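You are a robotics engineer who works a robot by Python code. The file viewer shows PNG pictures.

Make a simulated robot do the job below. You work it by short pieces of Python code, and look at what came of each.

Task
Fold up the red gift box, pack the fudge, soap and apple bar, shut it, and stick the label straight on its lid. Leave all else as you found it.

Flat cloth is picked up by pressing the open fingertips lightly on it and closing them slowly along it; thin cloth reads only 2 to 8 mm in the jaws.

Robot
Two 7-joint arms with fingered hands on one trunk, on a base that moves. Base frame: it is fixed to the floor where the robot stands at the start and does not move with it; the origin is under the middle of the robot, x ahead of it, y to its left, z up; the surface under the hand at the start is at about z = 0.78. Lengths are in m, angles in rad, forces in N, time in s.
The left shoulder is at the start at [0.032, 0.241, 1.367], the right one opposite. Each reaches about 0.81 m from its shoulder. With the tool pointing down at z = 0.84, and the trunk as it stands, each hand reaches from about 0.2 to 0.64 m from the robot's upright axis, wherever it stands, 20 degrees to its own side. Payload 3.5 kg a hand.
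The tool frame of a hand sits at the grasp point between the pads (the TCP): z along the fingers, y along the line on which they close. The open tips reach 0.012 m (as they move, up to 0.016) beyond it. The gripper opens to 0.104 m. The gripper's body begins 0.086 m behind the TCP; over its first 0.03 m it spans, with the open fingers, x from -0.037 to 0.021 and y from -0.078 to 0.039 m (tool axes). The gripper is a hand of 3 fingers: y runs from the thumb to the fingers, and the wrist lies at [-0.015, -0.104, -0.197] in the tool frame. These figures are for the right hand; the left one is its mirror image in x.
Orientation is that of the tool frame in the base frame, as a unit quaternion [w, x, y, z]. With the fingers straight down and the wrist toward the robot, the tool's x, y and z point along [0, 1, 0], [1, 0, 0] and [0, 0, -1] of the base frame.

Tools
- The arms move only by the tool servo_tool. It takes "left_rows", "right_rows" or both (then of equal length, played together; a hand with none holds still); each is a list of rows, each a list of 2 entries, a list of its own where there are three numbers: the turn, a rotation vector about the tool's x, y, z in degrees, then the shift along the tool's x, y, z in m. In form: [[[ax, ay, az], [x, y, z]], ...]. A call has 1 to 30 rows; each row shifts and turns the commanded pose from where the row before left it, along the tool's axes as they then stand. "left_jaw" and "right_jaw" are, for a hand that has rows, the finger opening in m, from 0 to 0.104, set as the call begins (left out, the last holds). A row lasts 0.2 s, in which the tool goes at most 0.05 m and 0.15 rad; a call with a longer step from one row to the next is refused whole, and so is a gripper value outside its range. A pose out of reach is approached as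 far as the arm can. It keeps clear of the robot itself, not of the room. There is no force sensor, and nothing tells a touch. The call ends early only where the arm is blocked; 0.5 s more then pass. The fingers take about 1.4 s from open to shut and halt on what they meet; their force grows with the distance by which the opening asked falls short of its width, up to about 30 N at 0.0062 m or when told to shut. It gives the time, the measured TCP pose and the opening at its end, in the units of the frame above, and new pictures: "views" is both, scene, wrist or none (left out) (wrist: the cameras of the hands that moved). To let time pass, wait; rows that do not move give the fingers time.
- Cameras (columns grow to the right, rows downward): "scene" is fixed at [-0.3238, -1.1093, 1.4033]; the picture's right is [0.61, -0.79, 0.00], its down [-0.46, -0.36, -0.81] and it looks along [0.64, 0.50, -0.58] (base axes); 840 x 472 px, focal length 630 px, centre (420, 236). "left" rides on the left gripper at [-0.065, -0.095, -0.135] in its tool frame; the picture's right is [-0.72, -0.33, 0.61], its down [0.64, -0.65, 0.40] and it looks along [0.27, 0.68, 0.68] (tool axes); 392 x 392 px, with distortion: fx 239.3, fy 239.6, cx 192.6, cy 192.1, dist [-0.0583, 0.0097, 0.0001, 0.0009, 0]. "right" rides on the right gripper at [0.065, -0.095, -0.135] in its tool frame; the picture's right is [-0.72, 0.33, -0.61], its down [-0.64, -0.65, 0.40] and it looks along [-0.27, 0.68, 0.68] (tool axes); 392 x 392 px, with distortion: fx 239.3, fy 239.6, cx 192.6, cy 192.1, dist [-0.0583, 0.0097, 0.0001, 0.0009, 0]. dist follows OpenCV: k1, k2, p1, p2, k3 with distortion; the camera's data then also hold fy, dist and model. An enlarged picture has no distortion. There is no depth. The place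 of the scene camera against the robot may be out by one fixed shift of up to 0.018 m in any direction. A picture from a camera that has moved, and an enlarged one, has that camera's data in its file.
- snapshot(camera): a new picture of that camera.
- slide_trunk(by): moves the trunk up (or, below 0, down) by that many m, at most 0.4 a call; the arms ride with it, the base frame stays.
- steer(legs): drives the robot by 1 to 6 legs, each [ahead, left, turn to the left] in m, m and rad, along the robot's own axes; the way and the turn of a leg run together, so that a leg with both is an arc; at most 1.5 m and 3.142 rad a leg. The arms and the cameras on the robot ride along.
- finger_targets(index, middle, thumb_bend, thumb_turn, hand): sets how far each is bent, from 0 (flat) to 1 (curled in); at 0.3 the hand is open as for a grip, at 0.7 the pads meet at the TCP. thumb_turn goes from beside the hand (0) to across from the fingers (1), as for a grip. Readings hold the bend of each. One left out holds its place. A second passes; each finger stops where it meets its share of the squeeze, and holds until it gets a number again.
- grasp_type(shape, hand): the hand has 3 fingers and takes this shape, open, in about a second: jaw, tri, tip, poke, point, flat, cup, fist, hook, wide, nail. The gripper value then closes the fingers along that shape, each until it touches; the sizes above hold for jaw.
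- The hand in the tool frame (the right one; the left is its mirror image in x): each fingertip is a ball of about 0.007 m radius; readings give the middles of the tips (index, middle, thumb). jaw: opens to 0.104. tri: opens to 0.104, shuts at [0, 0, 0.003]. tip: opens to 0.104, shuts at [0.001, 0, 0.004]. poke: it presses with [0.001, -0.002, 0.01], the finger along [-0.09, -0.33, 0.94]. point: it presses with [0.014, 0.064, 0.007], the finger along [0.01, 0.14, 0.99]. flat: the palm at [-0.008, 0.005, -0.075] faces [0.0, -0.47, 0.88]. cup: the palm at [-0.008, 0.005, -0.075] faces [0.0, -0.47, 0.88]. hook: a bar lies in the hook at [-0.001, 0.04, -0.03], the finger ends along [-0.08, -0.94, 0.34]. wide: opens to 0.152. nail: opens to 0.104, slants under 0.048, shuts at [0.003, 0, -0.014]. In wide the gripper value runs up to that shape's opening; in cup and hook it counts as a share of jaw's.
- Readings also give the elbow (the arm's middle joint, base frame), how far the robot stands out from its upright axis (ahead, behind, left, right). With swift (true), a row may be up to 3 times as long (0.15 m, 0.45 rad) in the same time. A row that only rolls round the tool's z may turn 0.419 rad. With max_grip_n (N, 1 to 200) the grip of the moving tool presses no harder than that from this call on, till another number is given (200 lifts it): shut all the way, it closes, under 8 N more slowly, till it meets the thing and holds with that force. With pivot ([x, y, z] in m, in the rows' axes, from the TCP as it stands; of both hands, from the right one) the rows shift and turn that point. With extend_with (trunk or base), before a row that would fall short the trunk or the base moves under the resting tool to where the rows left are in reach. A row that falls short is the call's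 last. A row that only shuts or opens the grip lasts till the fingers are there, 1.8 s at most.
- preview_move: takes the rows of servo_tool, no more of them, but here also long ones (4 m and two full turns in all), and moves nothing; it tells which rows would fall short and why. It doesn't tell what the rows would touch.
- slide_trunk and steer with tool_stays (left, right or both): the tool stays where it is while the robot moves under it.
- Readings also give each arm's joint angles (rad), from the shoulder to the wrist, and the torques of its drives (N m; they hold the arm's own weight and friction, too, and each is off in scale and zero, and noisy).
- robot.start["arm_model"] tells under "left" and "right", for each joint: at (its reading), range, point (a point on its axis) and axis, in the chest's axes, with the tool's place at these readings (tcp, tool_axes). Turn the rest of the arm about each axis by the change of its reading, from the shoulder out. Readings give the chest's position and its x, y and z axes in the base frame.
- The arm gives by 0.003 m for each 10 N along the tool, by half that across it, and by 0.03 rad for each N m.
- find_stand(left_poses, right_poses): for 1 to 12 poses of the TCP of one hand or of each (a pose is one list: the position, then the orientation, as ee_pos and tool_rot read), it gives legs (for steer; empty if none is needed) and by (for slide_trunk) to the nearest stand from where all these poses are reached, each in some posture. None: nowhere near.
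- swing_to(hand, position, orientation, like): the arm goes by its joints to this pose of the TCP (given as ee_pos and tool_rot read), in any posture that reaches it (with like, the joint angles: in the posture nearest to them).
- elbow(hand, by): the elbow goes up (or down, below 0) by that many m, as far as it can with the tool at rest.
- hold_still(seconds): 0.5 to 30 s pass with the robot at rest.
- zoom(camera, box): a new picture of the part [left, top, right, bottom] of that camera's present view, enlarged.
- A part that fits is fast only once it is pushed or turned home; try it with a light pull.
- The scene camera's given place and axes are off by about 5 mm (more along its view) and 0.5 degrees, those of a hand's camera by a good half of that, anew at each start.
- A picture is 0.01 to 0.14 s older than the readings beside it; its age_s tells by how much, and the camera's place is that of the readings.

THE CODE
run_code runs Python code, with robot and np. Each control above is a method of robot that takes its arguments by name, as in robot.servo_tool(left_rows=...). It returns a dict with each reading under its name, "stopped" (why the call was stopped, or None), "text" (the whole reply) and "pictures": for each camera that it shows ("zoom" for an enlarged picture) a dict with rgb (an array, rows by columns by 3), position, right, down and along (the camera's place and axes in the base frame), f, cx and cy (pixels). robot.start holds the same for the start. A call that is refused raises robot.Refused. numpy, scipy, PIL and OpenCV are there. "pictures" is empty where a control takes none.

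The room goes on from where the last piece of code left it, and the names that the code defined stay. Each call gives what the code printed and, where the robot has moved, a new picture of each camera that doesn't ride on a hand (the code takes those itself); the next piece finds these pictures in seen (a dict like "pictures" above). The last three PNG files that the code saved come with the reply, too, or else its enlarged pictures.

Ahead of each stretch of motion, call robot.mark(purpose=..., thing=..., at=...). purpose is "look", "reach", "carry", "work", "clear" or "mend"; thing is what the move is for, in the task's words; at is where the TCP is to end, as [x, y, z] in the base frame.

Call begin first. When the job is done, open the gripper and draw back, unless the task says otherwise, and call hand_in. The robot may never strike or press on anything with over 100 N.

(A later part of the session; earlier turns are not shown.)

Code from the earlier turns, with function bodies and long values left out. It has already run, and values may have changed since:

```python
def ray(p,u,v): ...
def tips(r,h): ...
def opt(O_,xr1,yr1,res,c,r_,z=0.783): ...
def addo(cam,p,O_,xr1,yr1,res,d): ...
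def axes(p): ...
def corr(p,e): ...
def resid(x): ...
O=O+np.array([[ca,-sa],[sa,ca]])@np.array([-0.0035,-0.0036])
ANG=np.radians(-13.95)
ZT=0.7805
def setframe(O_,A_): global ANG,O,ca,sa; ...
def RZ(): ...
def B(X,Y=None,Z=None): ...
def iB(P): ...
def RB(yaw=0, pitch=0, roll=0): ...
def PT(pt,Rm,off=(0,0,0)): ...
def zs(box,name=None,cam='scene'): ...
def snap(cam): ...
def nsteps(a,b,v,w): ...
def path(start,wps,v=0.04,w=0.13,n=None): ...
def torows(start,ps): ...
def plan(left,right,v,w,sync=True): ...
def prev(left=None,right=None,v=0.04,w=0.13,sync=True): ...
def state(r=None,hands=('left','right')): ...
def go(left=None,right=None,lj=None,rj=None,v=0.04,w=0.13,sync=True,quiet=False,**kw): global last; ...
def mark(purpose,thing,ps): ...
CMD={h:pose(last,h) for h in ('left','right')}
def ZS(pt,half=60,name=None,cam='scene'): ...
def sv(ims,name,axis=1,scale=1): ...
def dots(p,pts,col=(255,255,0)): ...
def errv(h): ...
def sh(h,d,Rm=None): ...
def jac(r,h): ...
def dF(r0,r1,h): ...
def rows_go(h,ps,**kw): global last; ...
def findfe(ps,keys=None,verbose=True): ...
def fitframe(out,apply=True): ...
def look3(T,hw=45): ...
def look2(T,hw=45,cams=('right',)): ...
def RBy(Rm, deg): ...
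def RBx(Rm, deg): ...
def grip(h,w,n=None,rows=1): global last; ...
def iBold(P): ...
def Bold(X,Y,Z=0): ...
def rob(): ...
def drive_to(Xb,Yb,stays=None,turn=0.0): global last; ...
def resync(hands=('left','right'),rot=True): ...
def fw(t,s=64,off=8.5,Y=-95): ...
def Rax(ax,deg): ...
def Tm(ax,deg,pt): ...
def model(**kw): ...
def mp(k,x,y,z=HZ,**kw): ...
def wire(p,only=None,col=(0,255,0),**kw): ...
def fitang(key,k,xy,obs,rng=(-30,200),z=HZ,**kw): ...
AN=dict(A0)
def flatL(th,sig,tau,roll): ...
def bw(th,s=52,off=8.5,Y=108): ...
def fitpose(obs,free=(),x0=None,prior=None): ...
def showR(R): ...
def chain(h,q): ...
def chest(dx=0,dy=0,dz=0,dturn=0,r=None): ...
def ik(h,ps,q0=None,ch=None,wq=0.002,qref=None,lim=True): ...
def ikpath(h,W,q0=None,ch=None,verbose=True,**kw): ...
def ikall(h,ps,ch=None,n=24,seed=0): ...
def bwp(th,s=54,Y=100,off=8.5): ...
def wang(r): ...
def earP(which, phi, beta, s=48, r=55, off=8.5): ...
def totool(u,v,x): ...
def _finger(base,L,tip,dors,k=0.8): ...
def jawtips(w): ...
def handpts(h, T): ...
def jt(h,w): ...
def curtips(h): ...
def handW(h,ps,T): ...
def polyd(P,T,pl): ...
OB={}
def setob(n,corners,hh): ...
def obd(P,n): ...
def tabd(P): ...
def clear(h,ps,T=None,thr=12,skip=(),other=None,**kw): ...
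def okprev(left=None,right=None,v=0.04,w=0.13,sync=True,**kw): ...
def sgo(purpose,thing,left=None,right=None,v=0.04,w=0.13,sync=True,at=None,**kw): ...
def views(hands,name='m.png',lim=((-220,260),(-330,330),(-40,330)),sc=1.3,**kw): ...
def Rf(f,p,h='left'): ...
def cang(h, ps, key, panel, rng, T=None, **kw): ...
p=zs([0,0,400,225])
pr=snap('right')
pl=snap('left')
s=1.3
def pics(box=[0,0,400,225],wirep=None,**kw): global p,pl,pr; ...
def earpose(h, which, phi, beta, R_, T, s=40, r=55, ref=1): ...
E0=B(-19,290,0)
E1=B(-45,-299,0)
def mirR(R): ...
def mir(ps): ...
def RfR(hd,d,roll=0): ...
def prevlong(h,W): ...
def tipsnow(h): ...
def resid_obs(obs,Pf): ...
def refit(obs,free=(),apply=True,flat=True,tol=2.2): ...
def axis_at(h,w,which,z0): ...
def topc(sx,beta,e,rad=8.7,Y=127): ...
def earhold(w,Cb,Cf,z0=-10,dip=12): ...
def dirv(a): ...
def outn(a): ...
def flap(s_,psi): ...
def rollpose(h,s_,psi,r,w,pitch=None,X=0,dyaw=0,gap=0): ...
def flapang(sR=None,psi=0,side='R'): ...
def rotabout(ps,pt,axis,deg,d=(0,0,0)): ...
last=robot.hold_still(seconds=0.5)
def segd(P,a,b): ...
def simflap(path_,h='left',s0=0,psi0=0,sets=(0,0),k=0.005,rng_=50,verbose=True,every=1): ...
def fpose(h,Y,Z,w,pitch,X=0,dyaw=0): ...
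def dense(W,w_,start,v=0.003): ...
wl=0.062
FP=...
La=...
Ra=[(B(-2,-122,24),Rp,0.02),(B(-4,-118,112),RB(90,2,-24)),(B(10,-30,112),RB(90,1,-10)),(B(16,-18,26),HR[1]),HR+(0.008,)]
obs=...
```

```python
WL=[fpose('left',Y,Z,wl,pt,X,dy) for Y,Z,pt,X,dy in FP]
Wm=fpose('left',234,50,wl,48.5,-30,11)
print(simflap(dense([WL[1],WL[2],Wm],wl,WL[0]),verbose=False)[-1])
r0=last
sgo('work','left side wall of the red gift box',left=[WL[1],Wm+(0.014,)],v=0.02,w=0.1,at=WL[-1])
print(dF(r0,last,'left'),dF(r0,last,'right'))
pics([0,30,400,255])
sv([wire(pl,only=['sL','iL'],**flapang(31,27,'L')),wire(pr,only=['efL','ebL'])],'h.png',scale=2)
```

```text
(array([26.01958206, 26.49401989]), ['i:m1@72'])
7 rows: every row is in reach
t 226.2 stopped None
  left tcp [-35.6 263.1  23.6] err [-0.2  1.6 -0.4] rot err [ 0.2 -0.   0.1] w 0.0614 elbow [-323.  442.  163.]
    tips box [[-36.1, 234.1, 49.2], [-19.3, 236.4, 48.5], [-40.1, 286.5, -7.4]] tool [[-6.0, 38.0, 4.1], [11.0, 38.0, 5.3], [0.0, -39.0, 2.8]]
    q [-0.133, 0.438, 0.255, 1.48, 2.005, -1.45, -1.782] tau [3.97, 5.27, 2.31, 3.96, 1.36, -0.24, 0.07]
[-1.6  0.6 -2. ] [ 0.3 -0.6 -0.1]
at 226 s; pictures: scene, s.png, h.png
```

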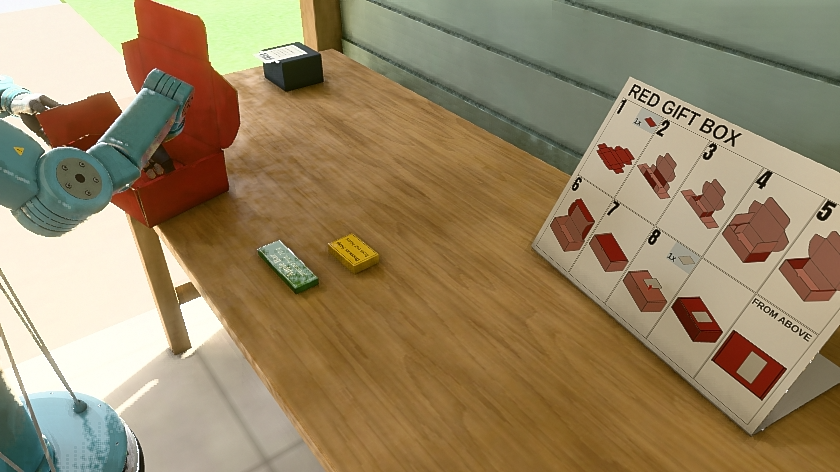

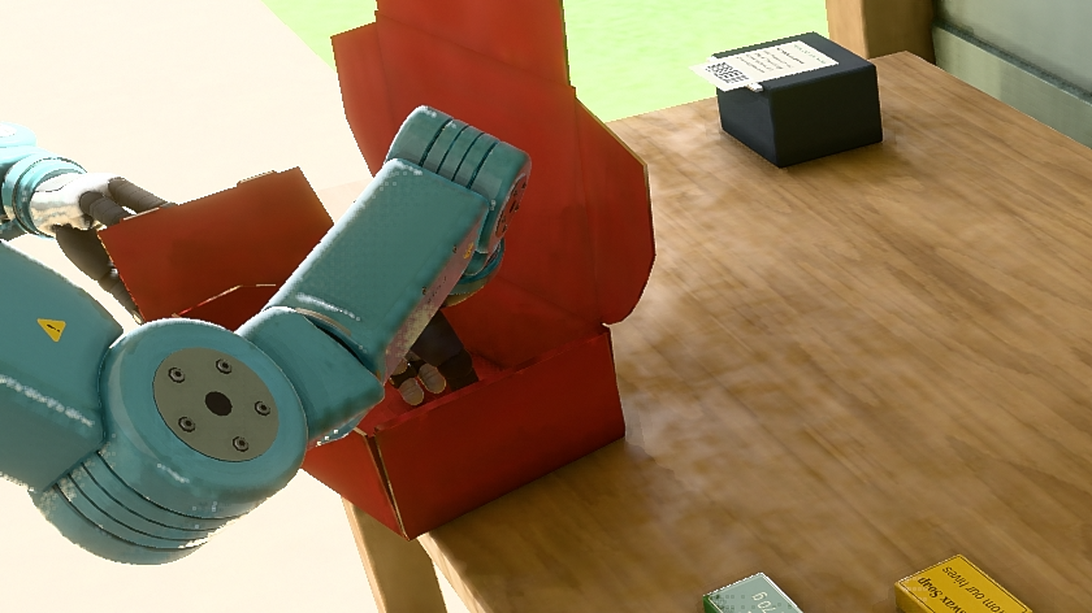

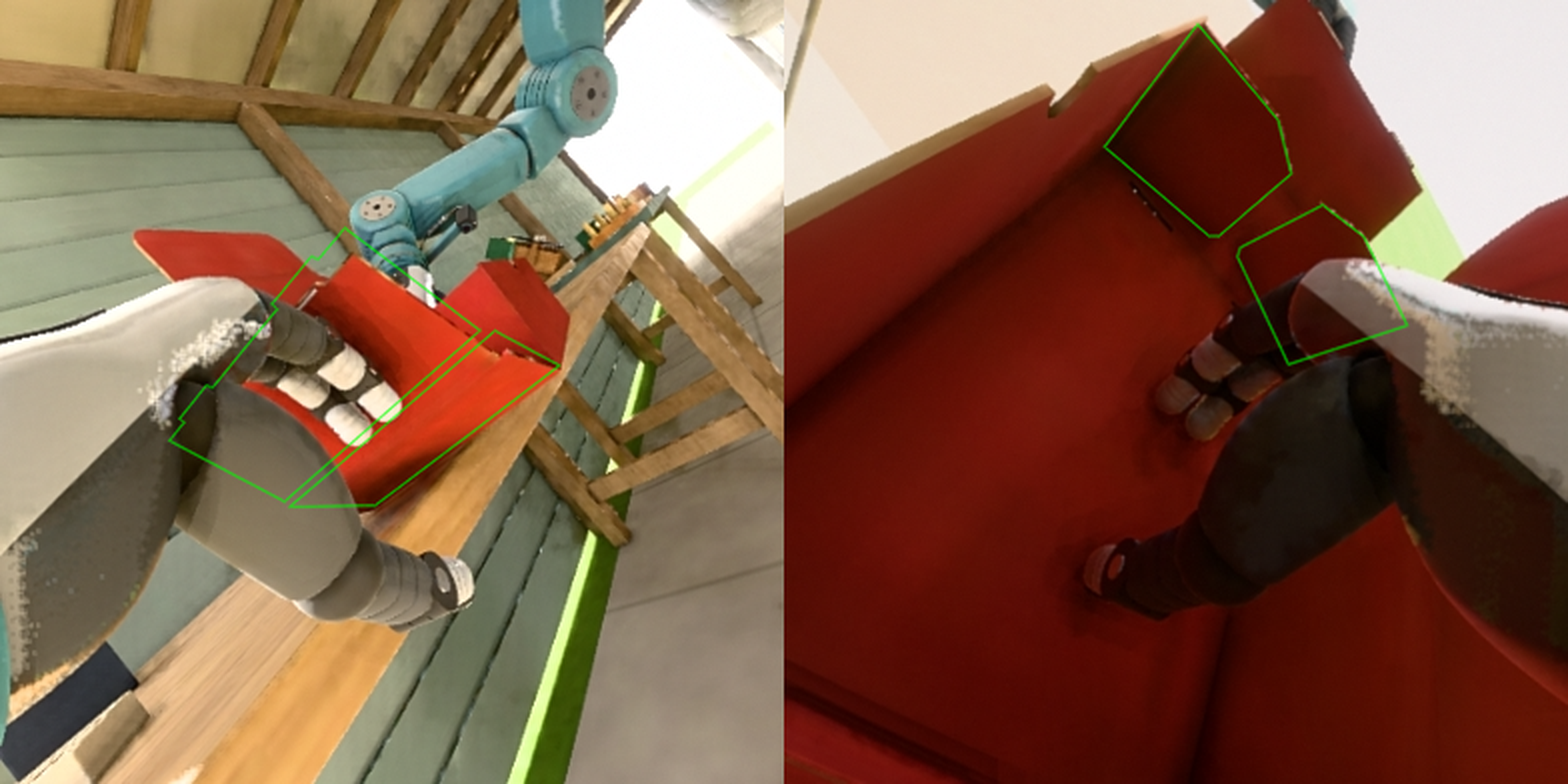

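```python
import inspect
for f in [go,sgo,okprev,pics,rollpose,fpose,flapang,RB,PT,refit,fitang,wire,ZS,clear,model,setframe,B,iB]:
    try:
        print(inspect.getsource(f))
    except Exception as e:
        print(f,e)
print(AN)
print(O,ANG)
```

```text
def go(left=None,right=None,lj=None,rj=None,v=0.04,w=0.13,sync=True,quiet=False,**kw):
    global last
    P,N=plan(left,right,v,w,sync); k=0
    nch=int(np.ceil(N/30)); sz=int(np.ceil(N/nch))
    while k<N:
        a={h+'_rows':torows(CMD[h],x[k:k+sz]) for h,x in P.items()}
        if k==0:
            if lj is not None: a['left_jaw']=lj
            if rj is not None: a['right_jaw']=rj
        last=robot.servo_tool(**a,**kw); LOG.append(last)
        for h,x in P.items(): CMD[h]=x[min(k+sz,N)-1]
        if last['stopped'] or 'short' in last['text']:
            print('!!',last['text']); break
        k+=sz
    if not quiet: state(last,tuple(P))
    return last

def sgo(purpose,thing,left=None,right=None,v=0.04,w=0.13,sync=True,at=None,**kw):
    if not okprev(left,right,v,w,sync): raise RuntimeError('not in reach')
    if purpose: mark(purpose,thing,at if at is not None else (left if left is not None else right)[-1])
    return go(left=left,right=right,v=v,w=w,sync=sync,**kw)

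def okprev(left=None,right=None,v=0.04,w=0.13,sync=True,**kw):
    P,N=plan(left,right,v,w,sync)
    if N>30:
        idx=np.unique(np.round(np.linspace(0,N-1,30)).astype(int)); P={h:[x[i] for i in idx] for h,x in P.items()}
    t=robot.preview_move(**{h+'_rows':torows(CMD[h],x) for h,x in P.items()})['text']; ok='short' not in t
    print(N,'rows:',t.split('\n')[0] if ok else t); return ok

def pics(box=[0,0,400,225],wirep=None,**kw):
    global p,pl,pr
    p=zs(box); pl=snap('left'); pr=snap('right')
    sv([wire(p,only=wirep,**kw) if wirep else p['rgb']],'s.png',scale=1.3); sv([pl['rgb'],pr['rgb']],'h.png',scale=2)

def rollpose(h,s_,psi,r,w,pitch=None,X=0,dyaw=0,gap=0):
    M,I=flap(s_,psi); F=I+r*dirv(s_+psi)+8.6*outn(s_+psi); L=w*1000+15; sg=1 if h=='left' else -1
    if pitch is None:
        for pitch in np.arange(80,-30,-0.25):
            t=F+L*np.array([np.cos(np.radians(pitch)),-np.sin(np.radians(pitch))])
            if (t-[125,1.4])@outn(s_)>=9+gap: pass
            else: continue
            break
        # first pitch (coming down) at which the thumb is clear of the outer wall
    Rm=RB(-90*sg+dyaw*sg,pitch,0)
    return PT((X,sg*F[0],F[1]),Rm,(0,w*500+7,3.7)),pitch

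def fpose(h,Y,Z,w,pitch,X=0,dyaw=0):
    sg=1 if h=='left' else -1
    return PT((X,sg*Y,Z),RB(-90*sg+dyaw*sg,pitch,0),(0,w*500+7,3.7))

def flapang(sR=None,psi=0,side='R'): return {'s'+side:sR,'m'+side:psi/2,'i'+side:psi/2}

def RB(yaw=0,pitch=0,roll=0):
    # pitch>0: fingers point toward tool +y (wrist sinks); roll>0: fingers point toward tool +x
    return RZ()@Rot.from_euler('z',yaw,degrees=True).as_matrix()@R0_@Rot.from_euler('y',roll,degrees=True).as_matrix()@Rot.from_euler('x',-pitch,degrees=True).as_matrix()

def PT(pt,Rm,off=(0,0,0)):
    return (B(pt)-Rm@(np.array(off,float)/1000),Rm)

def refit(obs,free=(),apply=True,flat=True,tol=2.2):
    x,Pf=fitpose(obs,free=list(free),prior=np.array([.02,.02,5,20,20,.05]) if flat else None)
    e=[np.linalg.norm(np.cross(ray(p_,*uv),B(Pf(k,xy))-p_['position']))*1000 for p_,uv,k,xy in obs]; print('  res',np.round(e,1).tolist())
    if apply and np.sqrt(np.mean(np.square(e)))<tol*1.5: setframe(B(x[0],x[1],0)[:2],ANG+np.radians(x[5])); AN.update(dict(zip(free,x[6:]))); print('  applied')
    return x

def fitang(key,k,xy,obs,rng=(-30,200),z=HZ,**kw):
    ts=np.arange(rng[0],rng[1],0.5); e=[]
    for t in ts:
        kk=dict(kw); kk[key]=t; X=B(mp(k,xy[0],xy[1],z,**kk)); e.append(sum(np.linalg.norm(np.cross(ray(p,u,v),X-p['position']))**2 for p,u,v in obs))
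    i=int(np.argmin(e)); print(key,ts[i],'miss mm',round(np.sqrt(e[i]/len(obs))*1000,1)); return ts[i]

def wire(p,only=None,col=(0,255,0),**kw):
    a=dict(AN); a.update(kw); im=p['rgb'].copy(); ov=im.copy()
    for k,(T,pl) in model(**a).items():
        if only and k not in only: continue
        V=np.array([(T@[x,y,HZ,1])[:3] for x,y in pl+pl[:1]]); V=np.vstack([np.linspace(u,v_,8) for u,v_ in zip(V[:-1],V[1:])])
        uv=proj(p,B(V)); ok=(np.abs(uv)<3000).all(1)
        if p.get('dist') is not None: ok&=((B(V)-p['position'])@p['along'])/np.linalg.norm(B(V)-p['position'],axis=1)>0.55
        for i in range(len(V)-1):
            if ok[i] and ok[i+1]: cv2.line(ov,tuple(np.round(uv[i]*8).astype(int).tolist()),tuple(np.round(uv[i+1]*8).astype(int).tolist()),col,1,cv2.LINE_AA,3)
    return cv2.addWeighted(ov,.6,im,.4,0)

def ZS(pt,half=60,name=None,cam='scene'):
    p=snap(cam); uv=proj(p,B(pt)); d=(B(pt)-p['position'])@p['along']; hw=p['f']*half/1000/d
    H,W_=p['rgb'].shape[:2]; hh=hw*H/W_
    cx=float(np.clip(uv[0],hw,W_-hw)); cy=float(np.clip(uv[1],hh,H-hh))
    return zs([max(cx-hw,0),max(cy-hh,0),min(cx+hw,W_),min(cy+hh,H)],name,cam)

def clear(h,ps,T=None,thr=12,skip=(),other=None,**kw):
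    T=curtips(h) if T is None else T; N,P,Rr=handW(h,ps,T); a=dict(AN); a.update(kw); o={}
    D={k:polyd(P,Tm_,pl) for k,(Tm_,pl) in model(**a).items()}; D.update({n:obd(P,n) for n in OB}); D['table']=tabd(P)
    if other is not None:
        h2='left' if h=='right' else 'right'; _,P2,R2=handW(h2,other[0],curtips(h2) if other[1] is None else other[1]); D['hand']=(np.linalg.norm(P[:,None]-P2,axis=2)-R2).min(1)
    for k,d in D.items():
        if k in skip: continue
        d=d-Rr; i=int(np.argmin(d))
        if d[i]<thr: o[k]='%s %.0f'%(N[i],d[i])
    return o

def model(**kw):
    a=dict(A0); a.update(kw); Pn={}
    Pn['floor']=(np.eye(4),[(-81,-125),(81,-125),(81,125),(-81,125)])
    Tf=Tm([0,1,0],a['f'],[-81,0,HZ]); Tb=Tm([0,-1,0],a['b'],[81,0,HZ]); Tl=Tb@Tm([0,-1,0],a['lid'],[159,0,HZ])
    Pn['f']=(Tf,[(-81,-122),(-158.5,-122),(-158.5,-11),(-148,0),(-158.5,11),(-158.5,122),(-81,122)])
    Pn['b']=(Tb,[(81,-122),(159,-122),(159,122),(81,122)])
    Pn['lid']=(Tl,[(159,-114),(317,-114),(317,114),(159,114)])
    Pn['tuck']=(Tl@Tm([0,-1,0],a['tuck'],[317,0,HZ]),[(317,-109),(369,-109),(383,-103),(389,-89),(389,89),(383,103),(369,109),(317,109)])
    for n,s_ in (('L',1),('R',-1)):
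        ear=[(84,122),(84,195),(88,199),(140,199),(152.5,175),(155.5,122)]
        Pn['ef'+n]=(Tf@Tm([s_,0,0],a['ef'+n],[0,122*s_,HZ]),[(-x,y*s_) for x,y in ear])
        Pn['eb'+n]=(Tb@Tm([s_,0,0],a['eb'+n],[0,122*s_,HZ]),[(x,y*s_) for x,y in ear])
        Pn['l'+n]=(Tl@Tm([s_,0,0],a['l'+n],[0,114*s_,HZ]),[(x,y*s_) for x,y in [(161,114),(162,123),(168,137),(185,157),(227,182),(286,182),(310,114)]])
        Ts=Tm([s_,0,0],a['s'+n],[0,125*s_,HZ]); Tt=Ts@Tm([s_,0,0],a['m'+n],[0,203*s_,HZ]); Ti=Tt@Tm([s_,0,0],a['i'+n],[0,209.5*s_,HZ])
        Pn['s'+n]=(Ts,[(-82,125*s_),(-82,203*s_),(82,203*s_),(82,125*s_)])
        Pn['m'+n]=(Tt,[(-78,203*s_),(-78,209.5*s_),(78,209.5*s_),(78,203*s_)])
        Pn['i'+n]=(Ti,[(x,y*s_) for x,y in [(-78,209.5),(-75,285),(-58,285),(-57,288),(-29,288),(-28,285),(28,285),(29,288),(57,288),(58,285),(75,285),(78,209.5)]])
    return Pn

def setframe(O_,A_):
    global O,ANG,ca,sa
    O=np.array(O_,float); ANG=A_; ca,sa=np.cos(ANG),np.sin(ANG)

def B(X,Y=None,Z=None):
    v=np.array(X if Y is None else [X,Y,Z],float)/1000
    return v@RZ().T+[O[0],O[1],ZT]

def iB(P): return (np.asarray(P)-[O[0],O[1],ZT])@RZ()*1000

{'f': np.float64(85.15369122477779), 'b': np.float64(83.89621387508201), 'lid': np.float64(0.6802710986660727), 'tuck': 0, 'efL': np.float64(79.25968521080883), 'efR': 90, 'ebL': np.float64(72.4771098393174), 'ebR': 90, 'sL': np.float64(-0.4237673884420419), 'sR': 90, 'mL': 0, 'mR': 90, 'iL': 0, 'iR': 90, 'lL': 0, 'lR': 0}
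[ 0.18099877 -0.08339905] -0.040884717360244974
at 226 s; pictures: none, as the robot has not moved
```

```python
pics([100,100,500,325],wirep=['floor','sL','iL','efL','ebL','f','b'],**flapang(25,30,'L'))
print(sh(CMD['left']),sh(CMD['right']))
for w_ in WL: print(sh(w_))
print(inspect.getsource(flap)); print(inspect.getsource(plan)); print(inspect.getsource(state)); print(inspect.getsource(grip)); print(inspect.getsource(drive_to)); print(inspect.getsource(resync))
print(OB)
```

```text
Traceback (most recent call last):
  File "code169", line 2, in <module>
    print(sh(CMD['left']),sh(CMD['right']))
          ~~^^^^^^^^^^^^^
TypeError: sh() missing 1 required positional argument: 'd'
at 226 s; pictures: s.png, h.png
```

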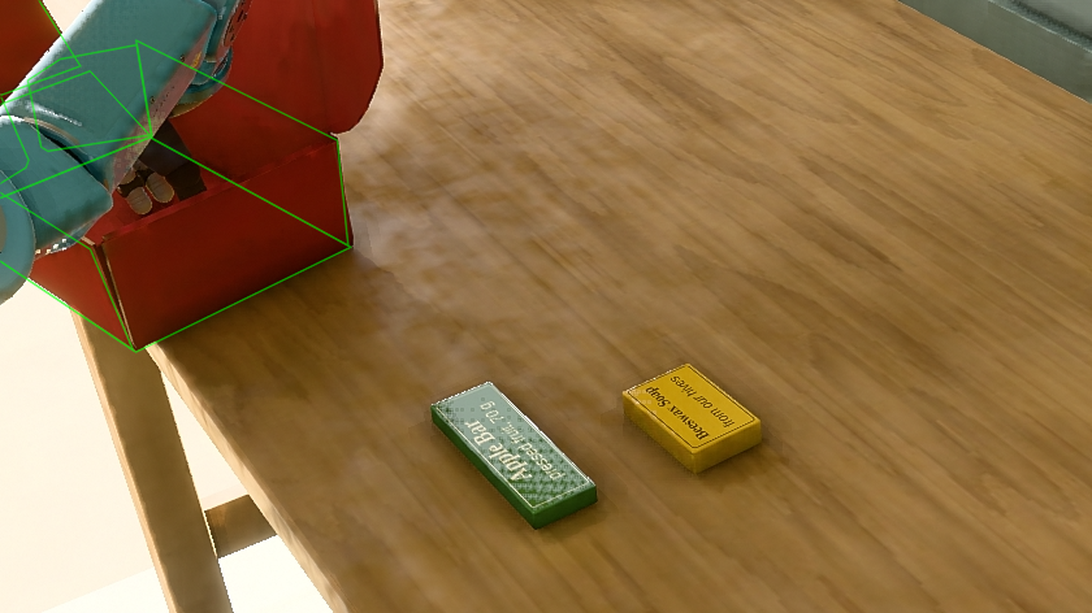

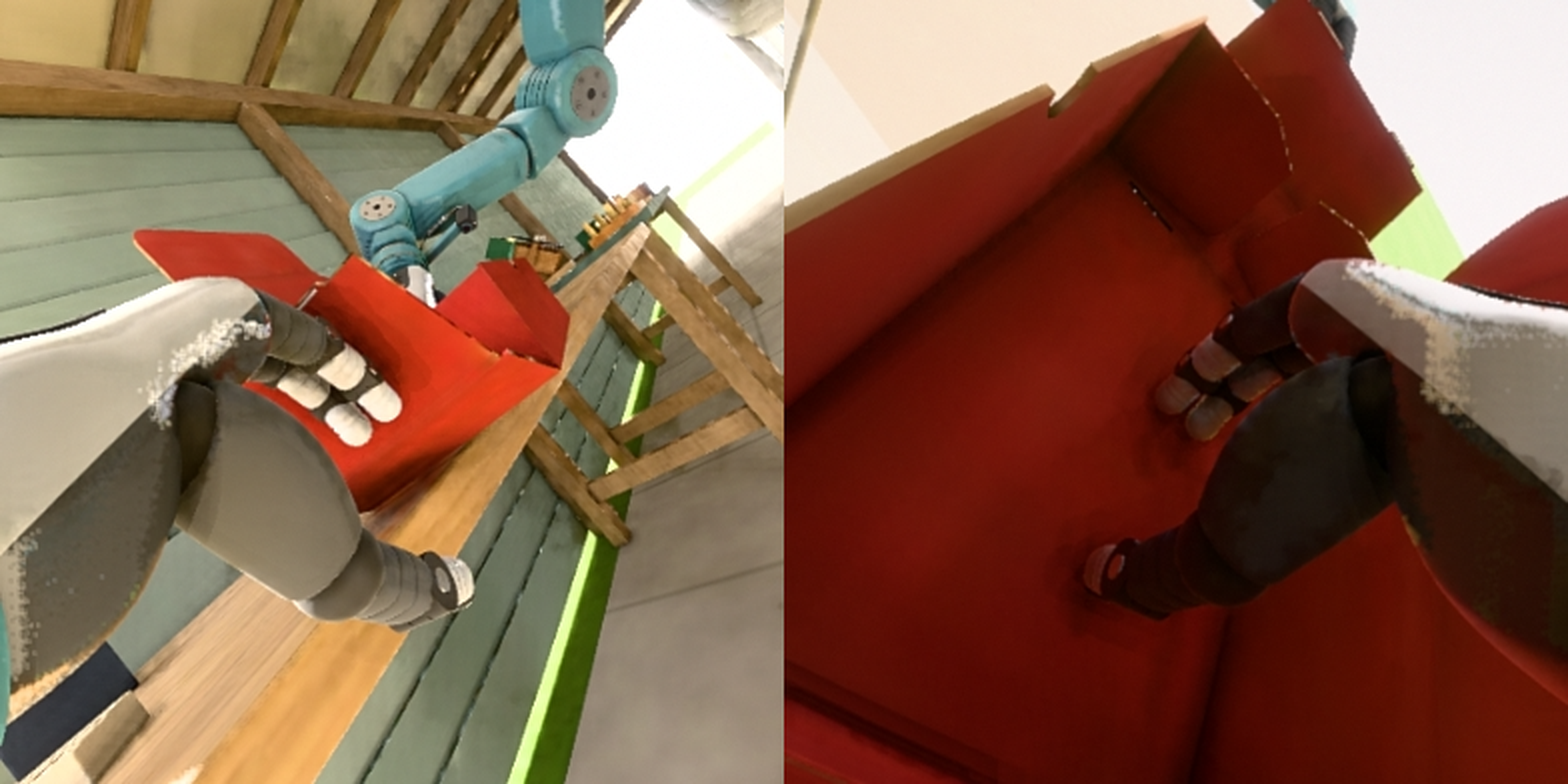

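```python
print(OB)
def show(ps):
    P_,R_=ps; Rr=RZ().T@R_
    return np.round(iB(P_),1).tolist(), 'z',np.round(Rr[:,2],2).tolist(),'y',np.round(Rr[:,1],2).tolist()
print(show(CMD['left']),show(CMD['right']))
for w_ in WL: print(show(w_))
print(E0,E1,iB([*E0[:2],ZT]),iB([*E1[:2],ZT]))
```

```text
{'fudge': (array([0.44376354, 0.22328571]), np.float64(1.9821550364082512), (np.float64(27.901612856607414), np.float64(56.80008802810081)), 28), 'apple': (array([ 0.15903704, -0.46164402]), np.float64(-0.2579255571065297), (np.float64(21.053503271427296), np.float64(62.66179059043876)), 15), 'soap': (array([ 0.24894128, -0.53255578]), np.float64(-0.22914562694102428), (np.float64(23.521266972678138), np.float64(38.02959373961279)), 20), 'disp': (array([0.70546019, 0.08238176]), np.float64(-0.2213901253888281), (np.float64(52.00000000000001), np.float64(51.50000000000001)), 80)}
([-35.3, 261.4, 24.0], 'z', [0.14, -0.74, -0.66], 'y', [0.13, -0.65, 0.75]) ([17.4, -17.0, 8.5], 'z', [0.1, 0.01, -0.99], 'y', [0.02, 1.0, 0.01])
([-49.2, 286.7, -83.7], 'z', [0.26, -0.64, -0.72], 'y', [0.27, -0.67, 0.69])
([-47.0, 279.6, -34.8], 'z', [0.22, -0.68, -0.69], 'y', [0.21, -0.66, 0.72])
([-37.9, 265.6, 16.2], 'z', [0.15, -0.73, -0.67], 'y', [0.14, -0.65, 0.74])
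([-22.8, 236.1, 59.3], 'z', [0.08, -0.76, -0.64], 'y', [0.07, -0.64, 0.77])
([-8.9, 194.3, 85.3], 'z', [0.03, -0.79, -0.62], 'y', [0.02, -0.62, 0.79])
([0.0, 152.3, 93.3], 'z', [0.0, -0.79, -0.62], 'y', [0.0, -0.62, 0.79])
([-0.0, 121.1, 89.2], 'z', [0.0, -0.72, -0.69], 'y', [0.0, -0.69, 0.72])
([-0.0, 103.3, 77.4], 'z', [0.0, -0.47, -0.88], 'y', [0.0, -0.88, 0.47])
[0.21426223 0.20370415 0.7805    ] [ 0.06442113 -0.36651041  0.7805    ] [ 21.50079716 288.22286328   0.        ] [-104.90851949 -287.63969382    0.        ]
at 226 s; pictures: none, as the robot has not moved
```

```python
r0=last
sgo('work','red gift box: left side wall up',left=[WL[3]],v=0.015,w=0.1,at=WL[-1])
print('dF',dF(r0,last,'left'),dF(r0,last,'right'))
pics([0,0,400,225])
z1=zs([200,0,330,130],cam='right'); sv([z1['rgb']],'z.png')
```

```text
4 rows: every row is in reach
t 227.5 stopped None
  left tcp [-22.2 237.   61.1] err [0.6 0.9 1.8] rot err [-0.1  0.   0.1] w 0.0606 elbow [-301.  442.  166.]
    tips box [[-25.5, 210.7, 86.2], [-8.2, 209.9, 88.4], [-24.5, 259.7, 29.4]] tool [[-6.0, 35.8, 3.7], [11.2, 39.2, 4.3], [0.0, -39.0, 2.8]]
    q [-0.054, 0.454, 0.204, 1.546, 2.011, -1.466, -1.674] tau [4.79, 5.22, 2.03, 4.14, 1.37, -0.02, 0.07]
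dF [-1.1  1.4  0.2] [ 0.2  0.1 -1.5]
at 227 s; pictures: scene, s.png, h.png, z.png
```

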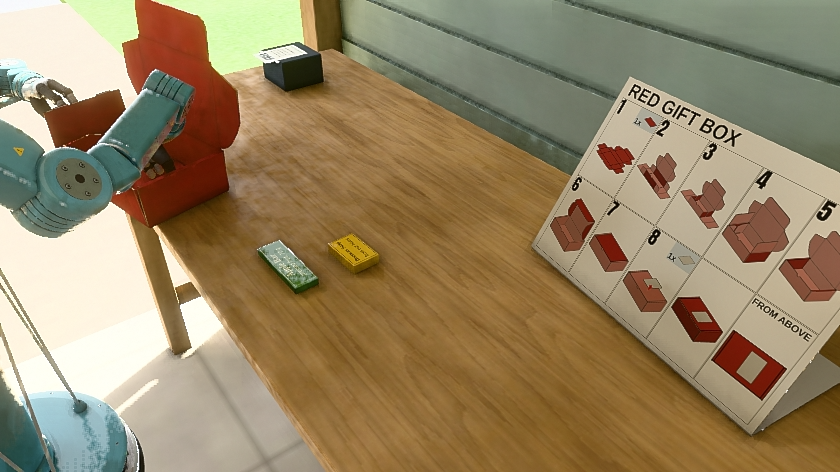

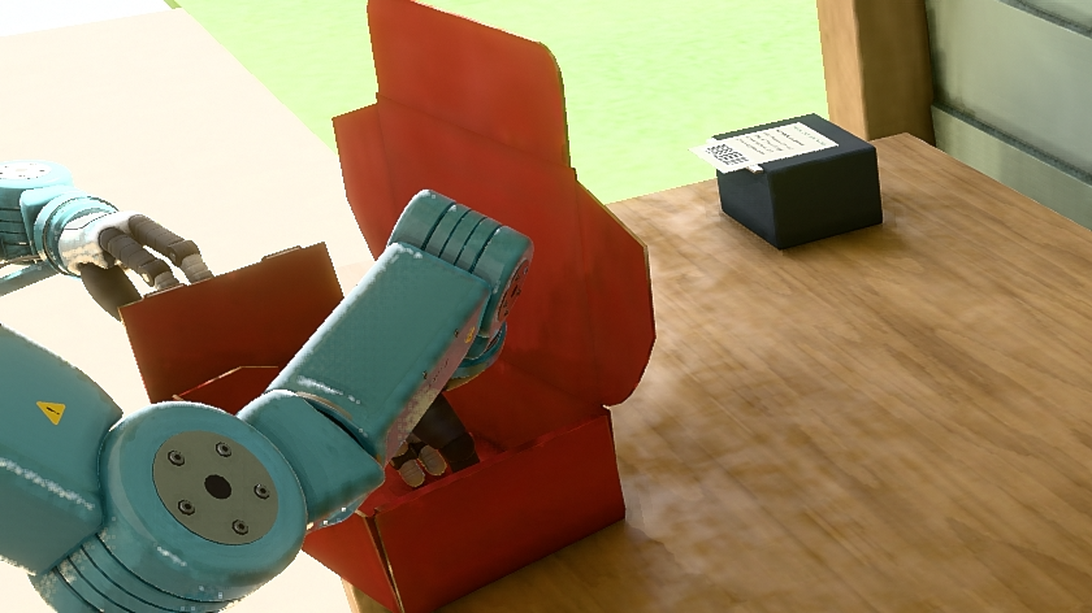

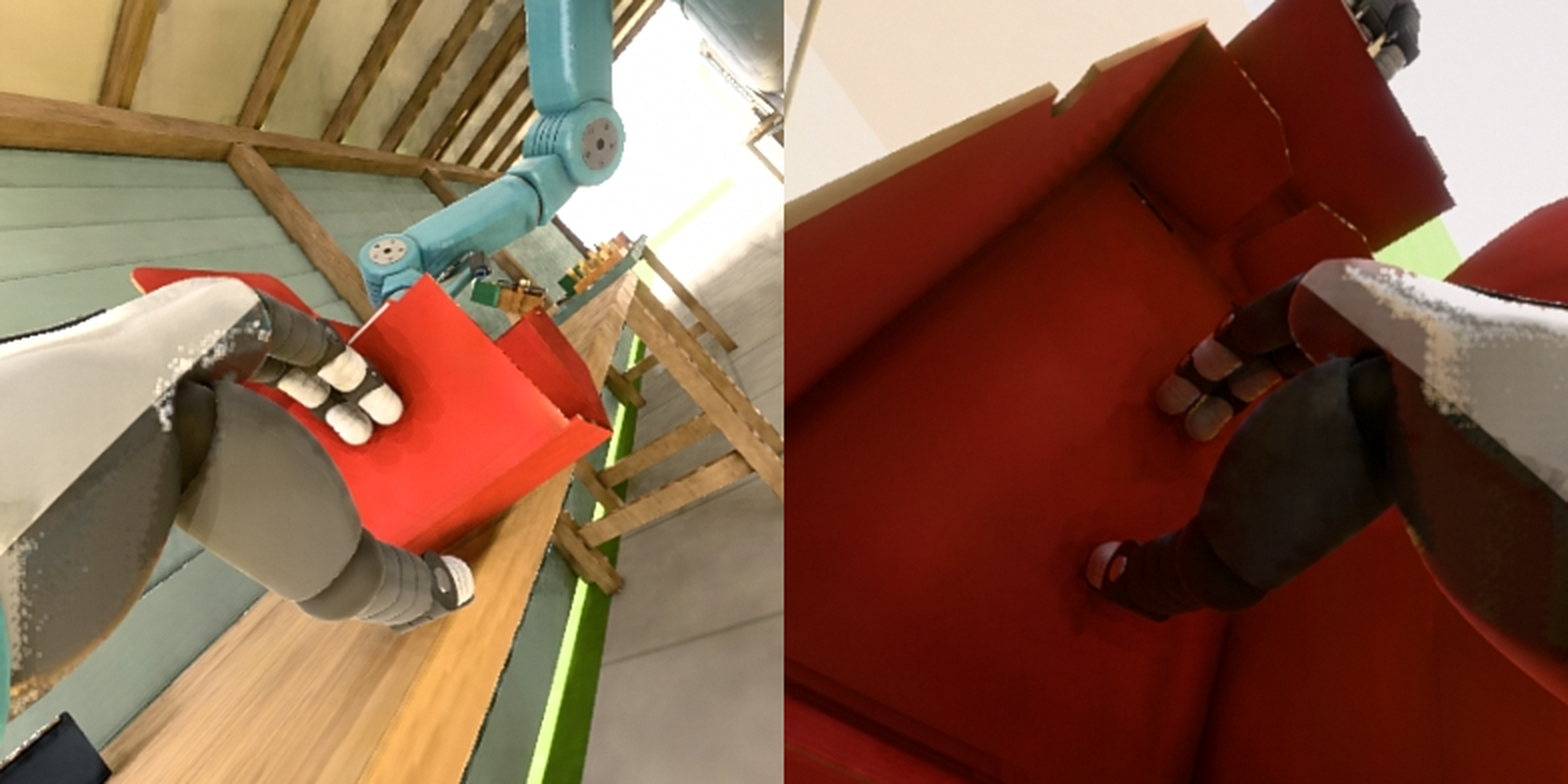

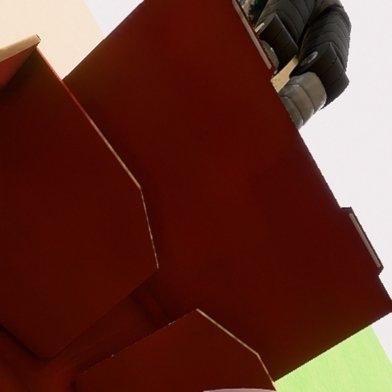

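```python
from scipy.optimize import least_squares
def fitflap(obs,side='L',x0=(40,40)):
    def res(x):
        o=[]
        for p_,uv,k,xy in obs: o+=list(np.cross(ray(p_,*uv),B(mp(k,xy[0],xy[1],xy[2],**flapang(x[0],x[1],side)))-p_['position'])*1000)
        return o
    s=least_squares(res,x0); print('s,psi',s.x.round(1),'rms',np.sqrt(np.mean(s.fun**2)).round(2)); return s.x
x=fitflap([(p,(121/1.3,308/1.3),'iL',(-75,285,2.8)),(p,(327/1.3,243/1.3),'iL',(75,285,2.8)),(pl,(429/2,273/2),'iL',(-75,285,0)),(pl,(584/2,415/2),'sL',(-82,203,0))])
a=flapang(*x,'L')
sv([wire(pl,only=['sL','iL','efL','ebL','floor'],**a),wire(pr,only=['sL','iL','efL','ebL','floor'],**a)],'h.png',scale=2)
sv([wire(p,only=['sL','iL','efL','ebL','floor','b','lid','sR'],**a)],'s.png',scale=1.3)
```

```text
s,psi [26.3 66.7] rms 1.65
at 227 s; pictures: h.png, s.png
```

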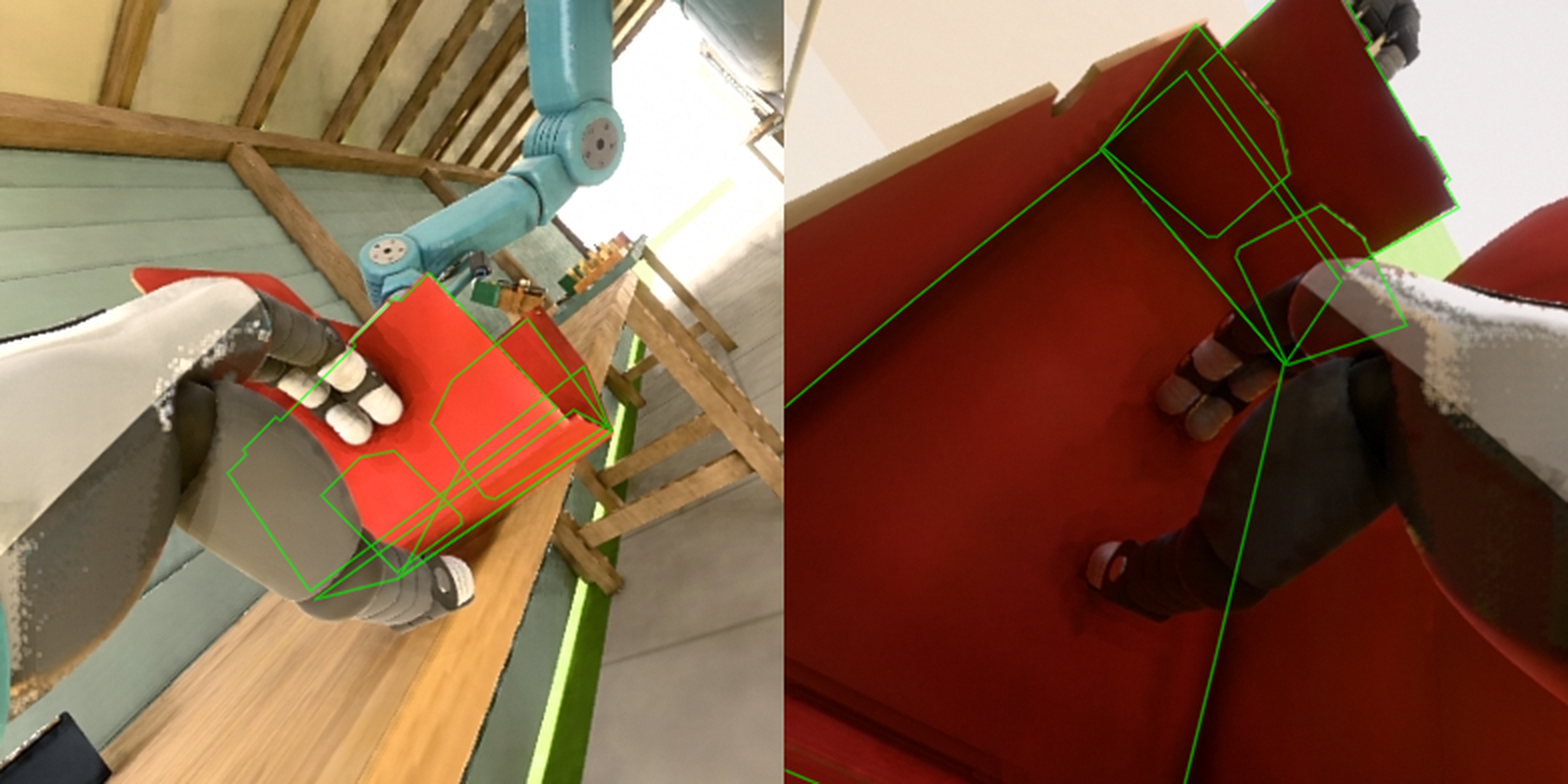

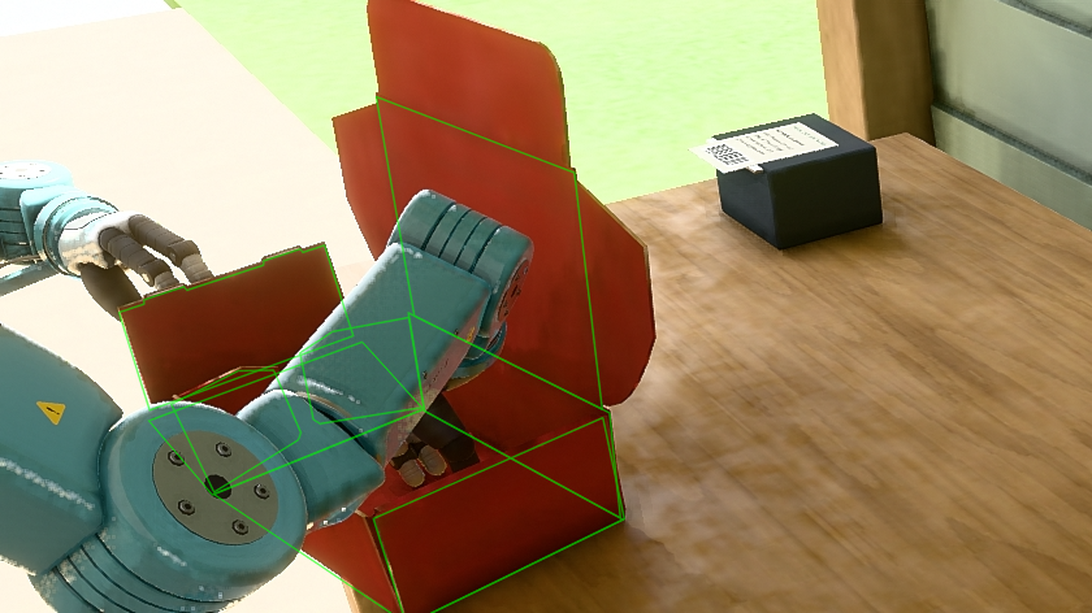

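```python
def arcpt(s_,r): 
    return np.array([125,1.4])+r*dirv(s_)+8.6*outn(s_)
print(arcpt(26,68),arcpt(45,68),arcpt(65,70))
WA=[fpose('left',212,50,wl,48.5,X=-30,dyaw=11),fpose('left',203,27,wl,48,X=-32,dyaw=12),fpose('left',191,21.5,wl,48,X=-32,dyaw=12)]
WA+=[fpose('left',*arcpt(s_,68),wl,48.5,X=-30,dyaw=11) for s_ in (34,42,50)]
print(show(Wm)); 
for w_ in WA: print(show(w_),clear('left',w_,thr=15,**flapang(26,40,'L')))
_=ikpath('left',WA)
okprev(left=WA,v=0.015,w=0.1)
```

```text
[189.88798701  23.47960918] [179.16437944  43.4021428 ] [162.37752529  61.20702804]
([-35.3, 261.4, 24.0], 'z', [0.14, -0.74, -0.66], 'y', [0.13, -0.65, 0.75])
([-35.3, 239.4, 24.0], 'z', [0.14, -0.74, -0.66], 'y', [0.13, -0.65, 0.75]) {'sL': 'i3 14', 'mL': 'i3 8', 'iL': 'm2 -8'}
([-37.9, 230.6, 1.2], 'z', [0.15, -0.73, -0.67], 'y', [0.14, -0.65, 0.74]) {'sL': 'm3 1', 'mL': 'm2 -3', 'iL': 'm2 -7'}
([-37.9, 218.6, -4.3], 'z', [0.15, -0.73, -0.67], 'y', [0.14, -0.65, 0.74]) {'sL': 'i2 -8', 'mL': 'i2 -8', 'iL': 'm1 -10'}
([-35.3, 213.6, 6.3], 'z', [0.14, -0.74, -0.66], 'y', [0.13, -0.65, 0.75]) {'sL': 'i3 -7', 'mL': 'i3 -2', 'iL': 'i1 -10'}
([-35.3, 208.7, 14.5], 'z', [0.14, -0.74, -0.66], 'y', [0.13, -0.65, 0.75]) {'sL': 'i3 0', 'mL': 'm3 5', 'iL': 'i1 -9'}
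([-35.3, 202.7, 22.0], 'z', [0.14, -0.74, -0.66], 'y', [0.13, -0.65, 0.75]) {'sL': 'i3 10', 'mL': 'i3 14', 'iL': 'i1 -8'}
 q [-0.13  0.4   0.22  1.53  1.97 -1.4  -1.76] e 0.0 elbow [-329.  434.  157.] wrist [-62. 455.  76.]
 q [-0.13  0.36  0.2   1.47  1.94 -1.38 -1.82] e 0.0 elbow [-330.  424.  153.] wrist [-68. 445.  56.]
 q [-0.12  0.34  0.18  1.47  1.92 -1.37 -1.83] e 0.0 elbow [-329.  417.  150.] wrist [-68. 433.  50.]
 q [-0.11  0.35  0.17  1.49  1.93 -1.37 -1.8 ] e 0.0 elbow [-326.  418.  150.] wrist [-62. 429.  59.]
 q [-0.12  0.35  0.17  1.54  1.92 -1.35 -1.77] e 0.0 elbow [-329.  418.  151.] wrist [-62. 425.  67.]
 q [-0.13  0.34  0.17  1.58  1.91 -1.33 -1.74] e 0.0 elbow [-331.  418.  151.] wrist [-62. 419.  74.]
8 rows: every row is in reach
at 227 s; pictures: scene
```

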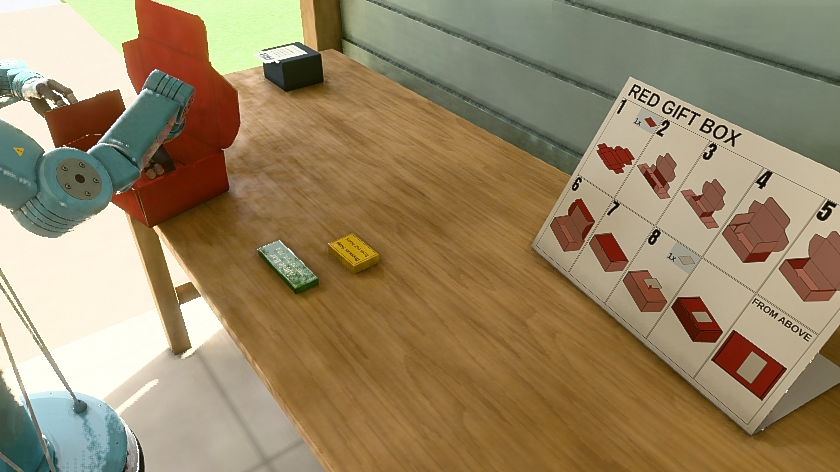

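```python
WA2=[WA[0],fpose('left',201,27,wl,48,X=-32,dyaw=12)]+WA[3:]
r0=last
sgo('work','red gift box: left side wall up',left=WA2,v=0.012,w=0.1,at=WL[-1])
print('dF',dF(r0,last,'left'),dF(r0,last,'right'))
pics([0,0,400,225])
a=flapang(55,45,'L')
sv([wire(pl,only=['sL','iL','efL','ebL','floor'],**a),wire(pr,only=['efL','ebL','floor'],**a)],'h.png',scale=2)
```

```text
9 rows: every row is in reach
t 229.8 stopped None
  left tcp [-36.3 204.   23.6] err [-0.9  1.3  1.6] rot err [-0.1  0.  -0. ] w 0.0659 elbow [-331.  419.  153.]
    tips box [[-35.7, 173.2, 52.4], [-19.6, 176.4, 51.2], [-40.8, 227.3, -7.5]] tool [[-5.3, 41.7, 3.7], [11.1, 40.7, 4.4], [0.0, -39.0, 2.8]]
    q [-0.129, 0.358, 0.164, 1.581, 1.927, -1.33, -1.738] tau [3.27, 3.88, 1.14, 4.53, 1.07, 0.01, 0.13]
dF [0.1 2.9 1.9] [ 1.1 -0.3  0.1]
at 230 s; pictures: scene, s.png, h.png
```

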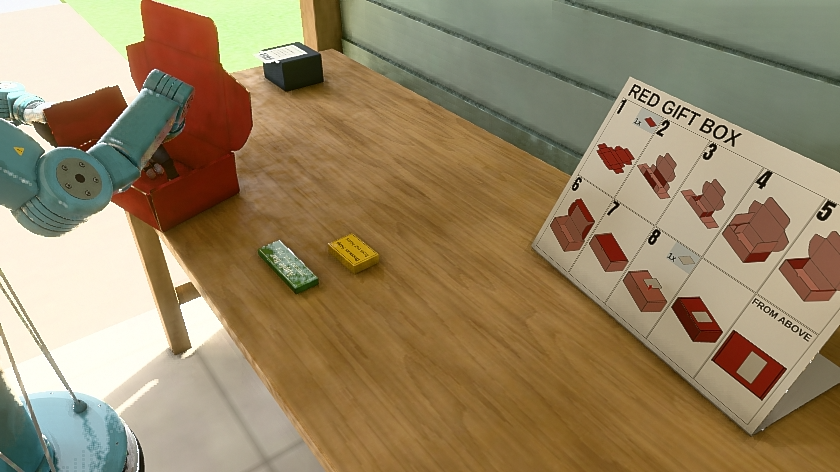

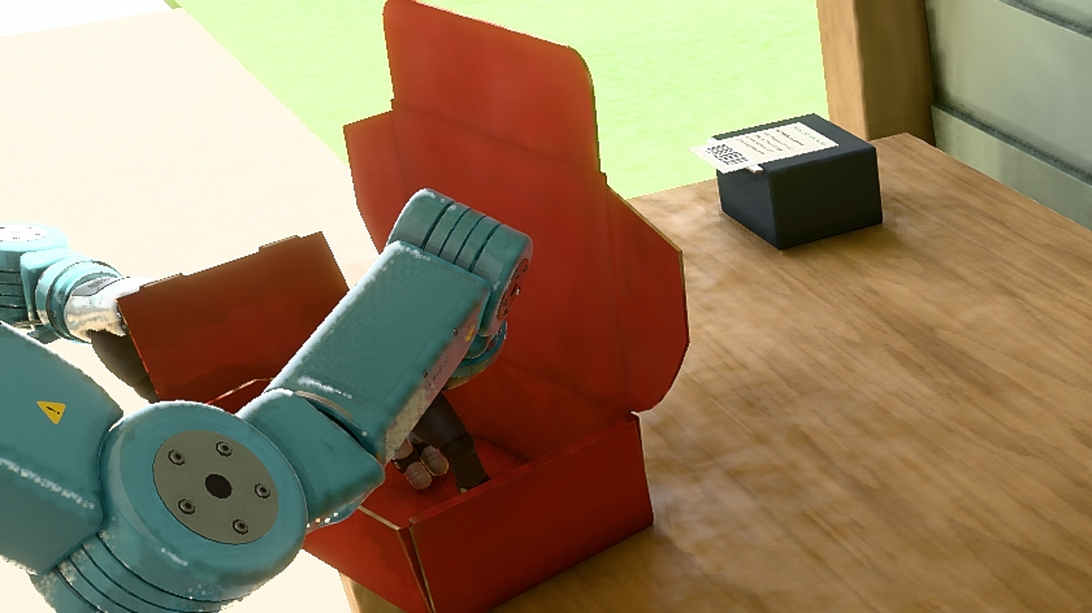

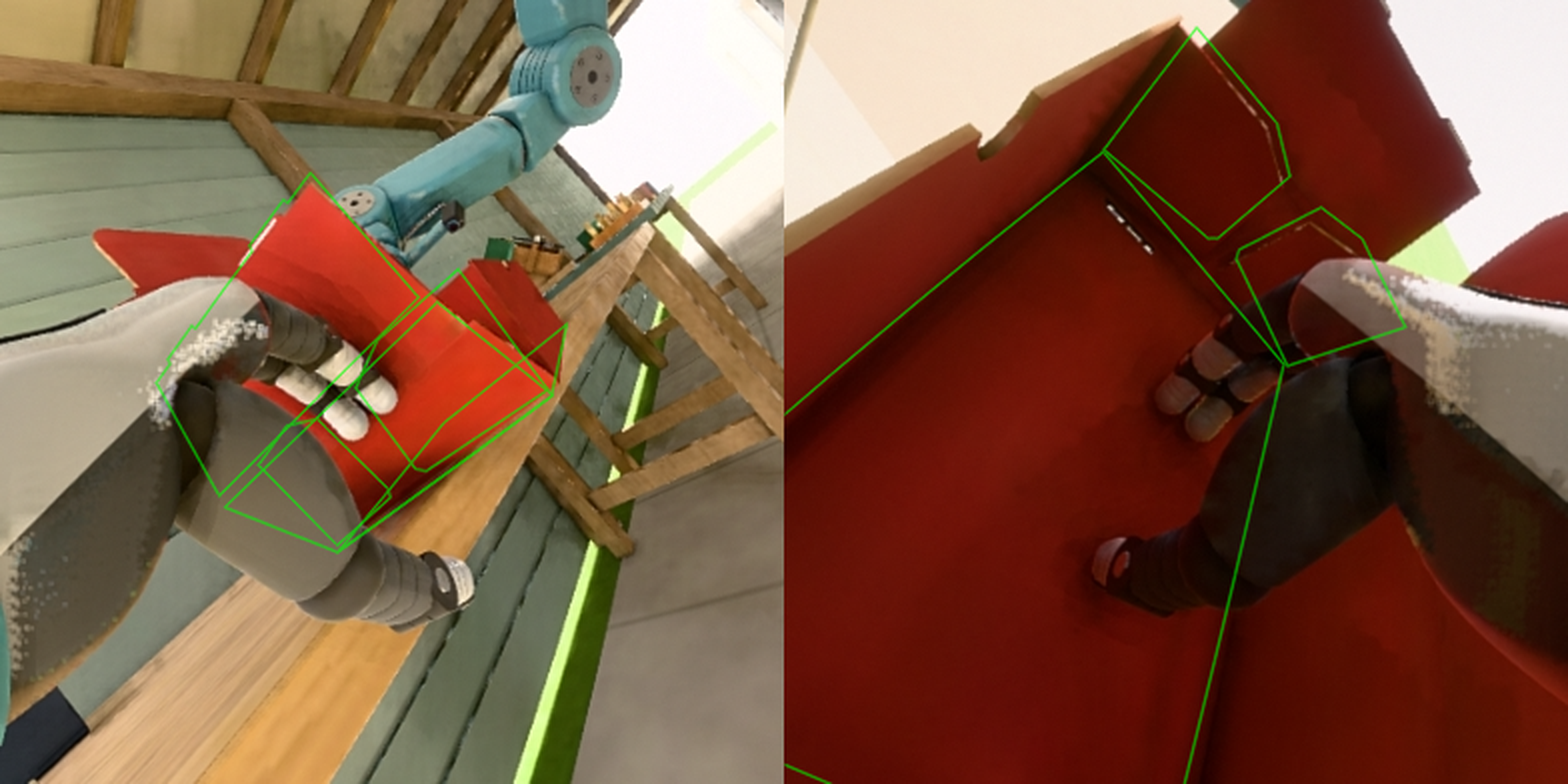

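```python
s=1.3
pz=zs([100,140,260,230]); 
sv([pz['rgb']],'z.png',scale=1.3)
pzr=zs([150,0,330,180],cam='right'); pzl=zs([130,70,310,250],cam='left')
sv([pzl['rgb'],pzr['rgb']],'h.png',scale=2)
```

```text
at 230 s; pictures: z.png, h.png
```

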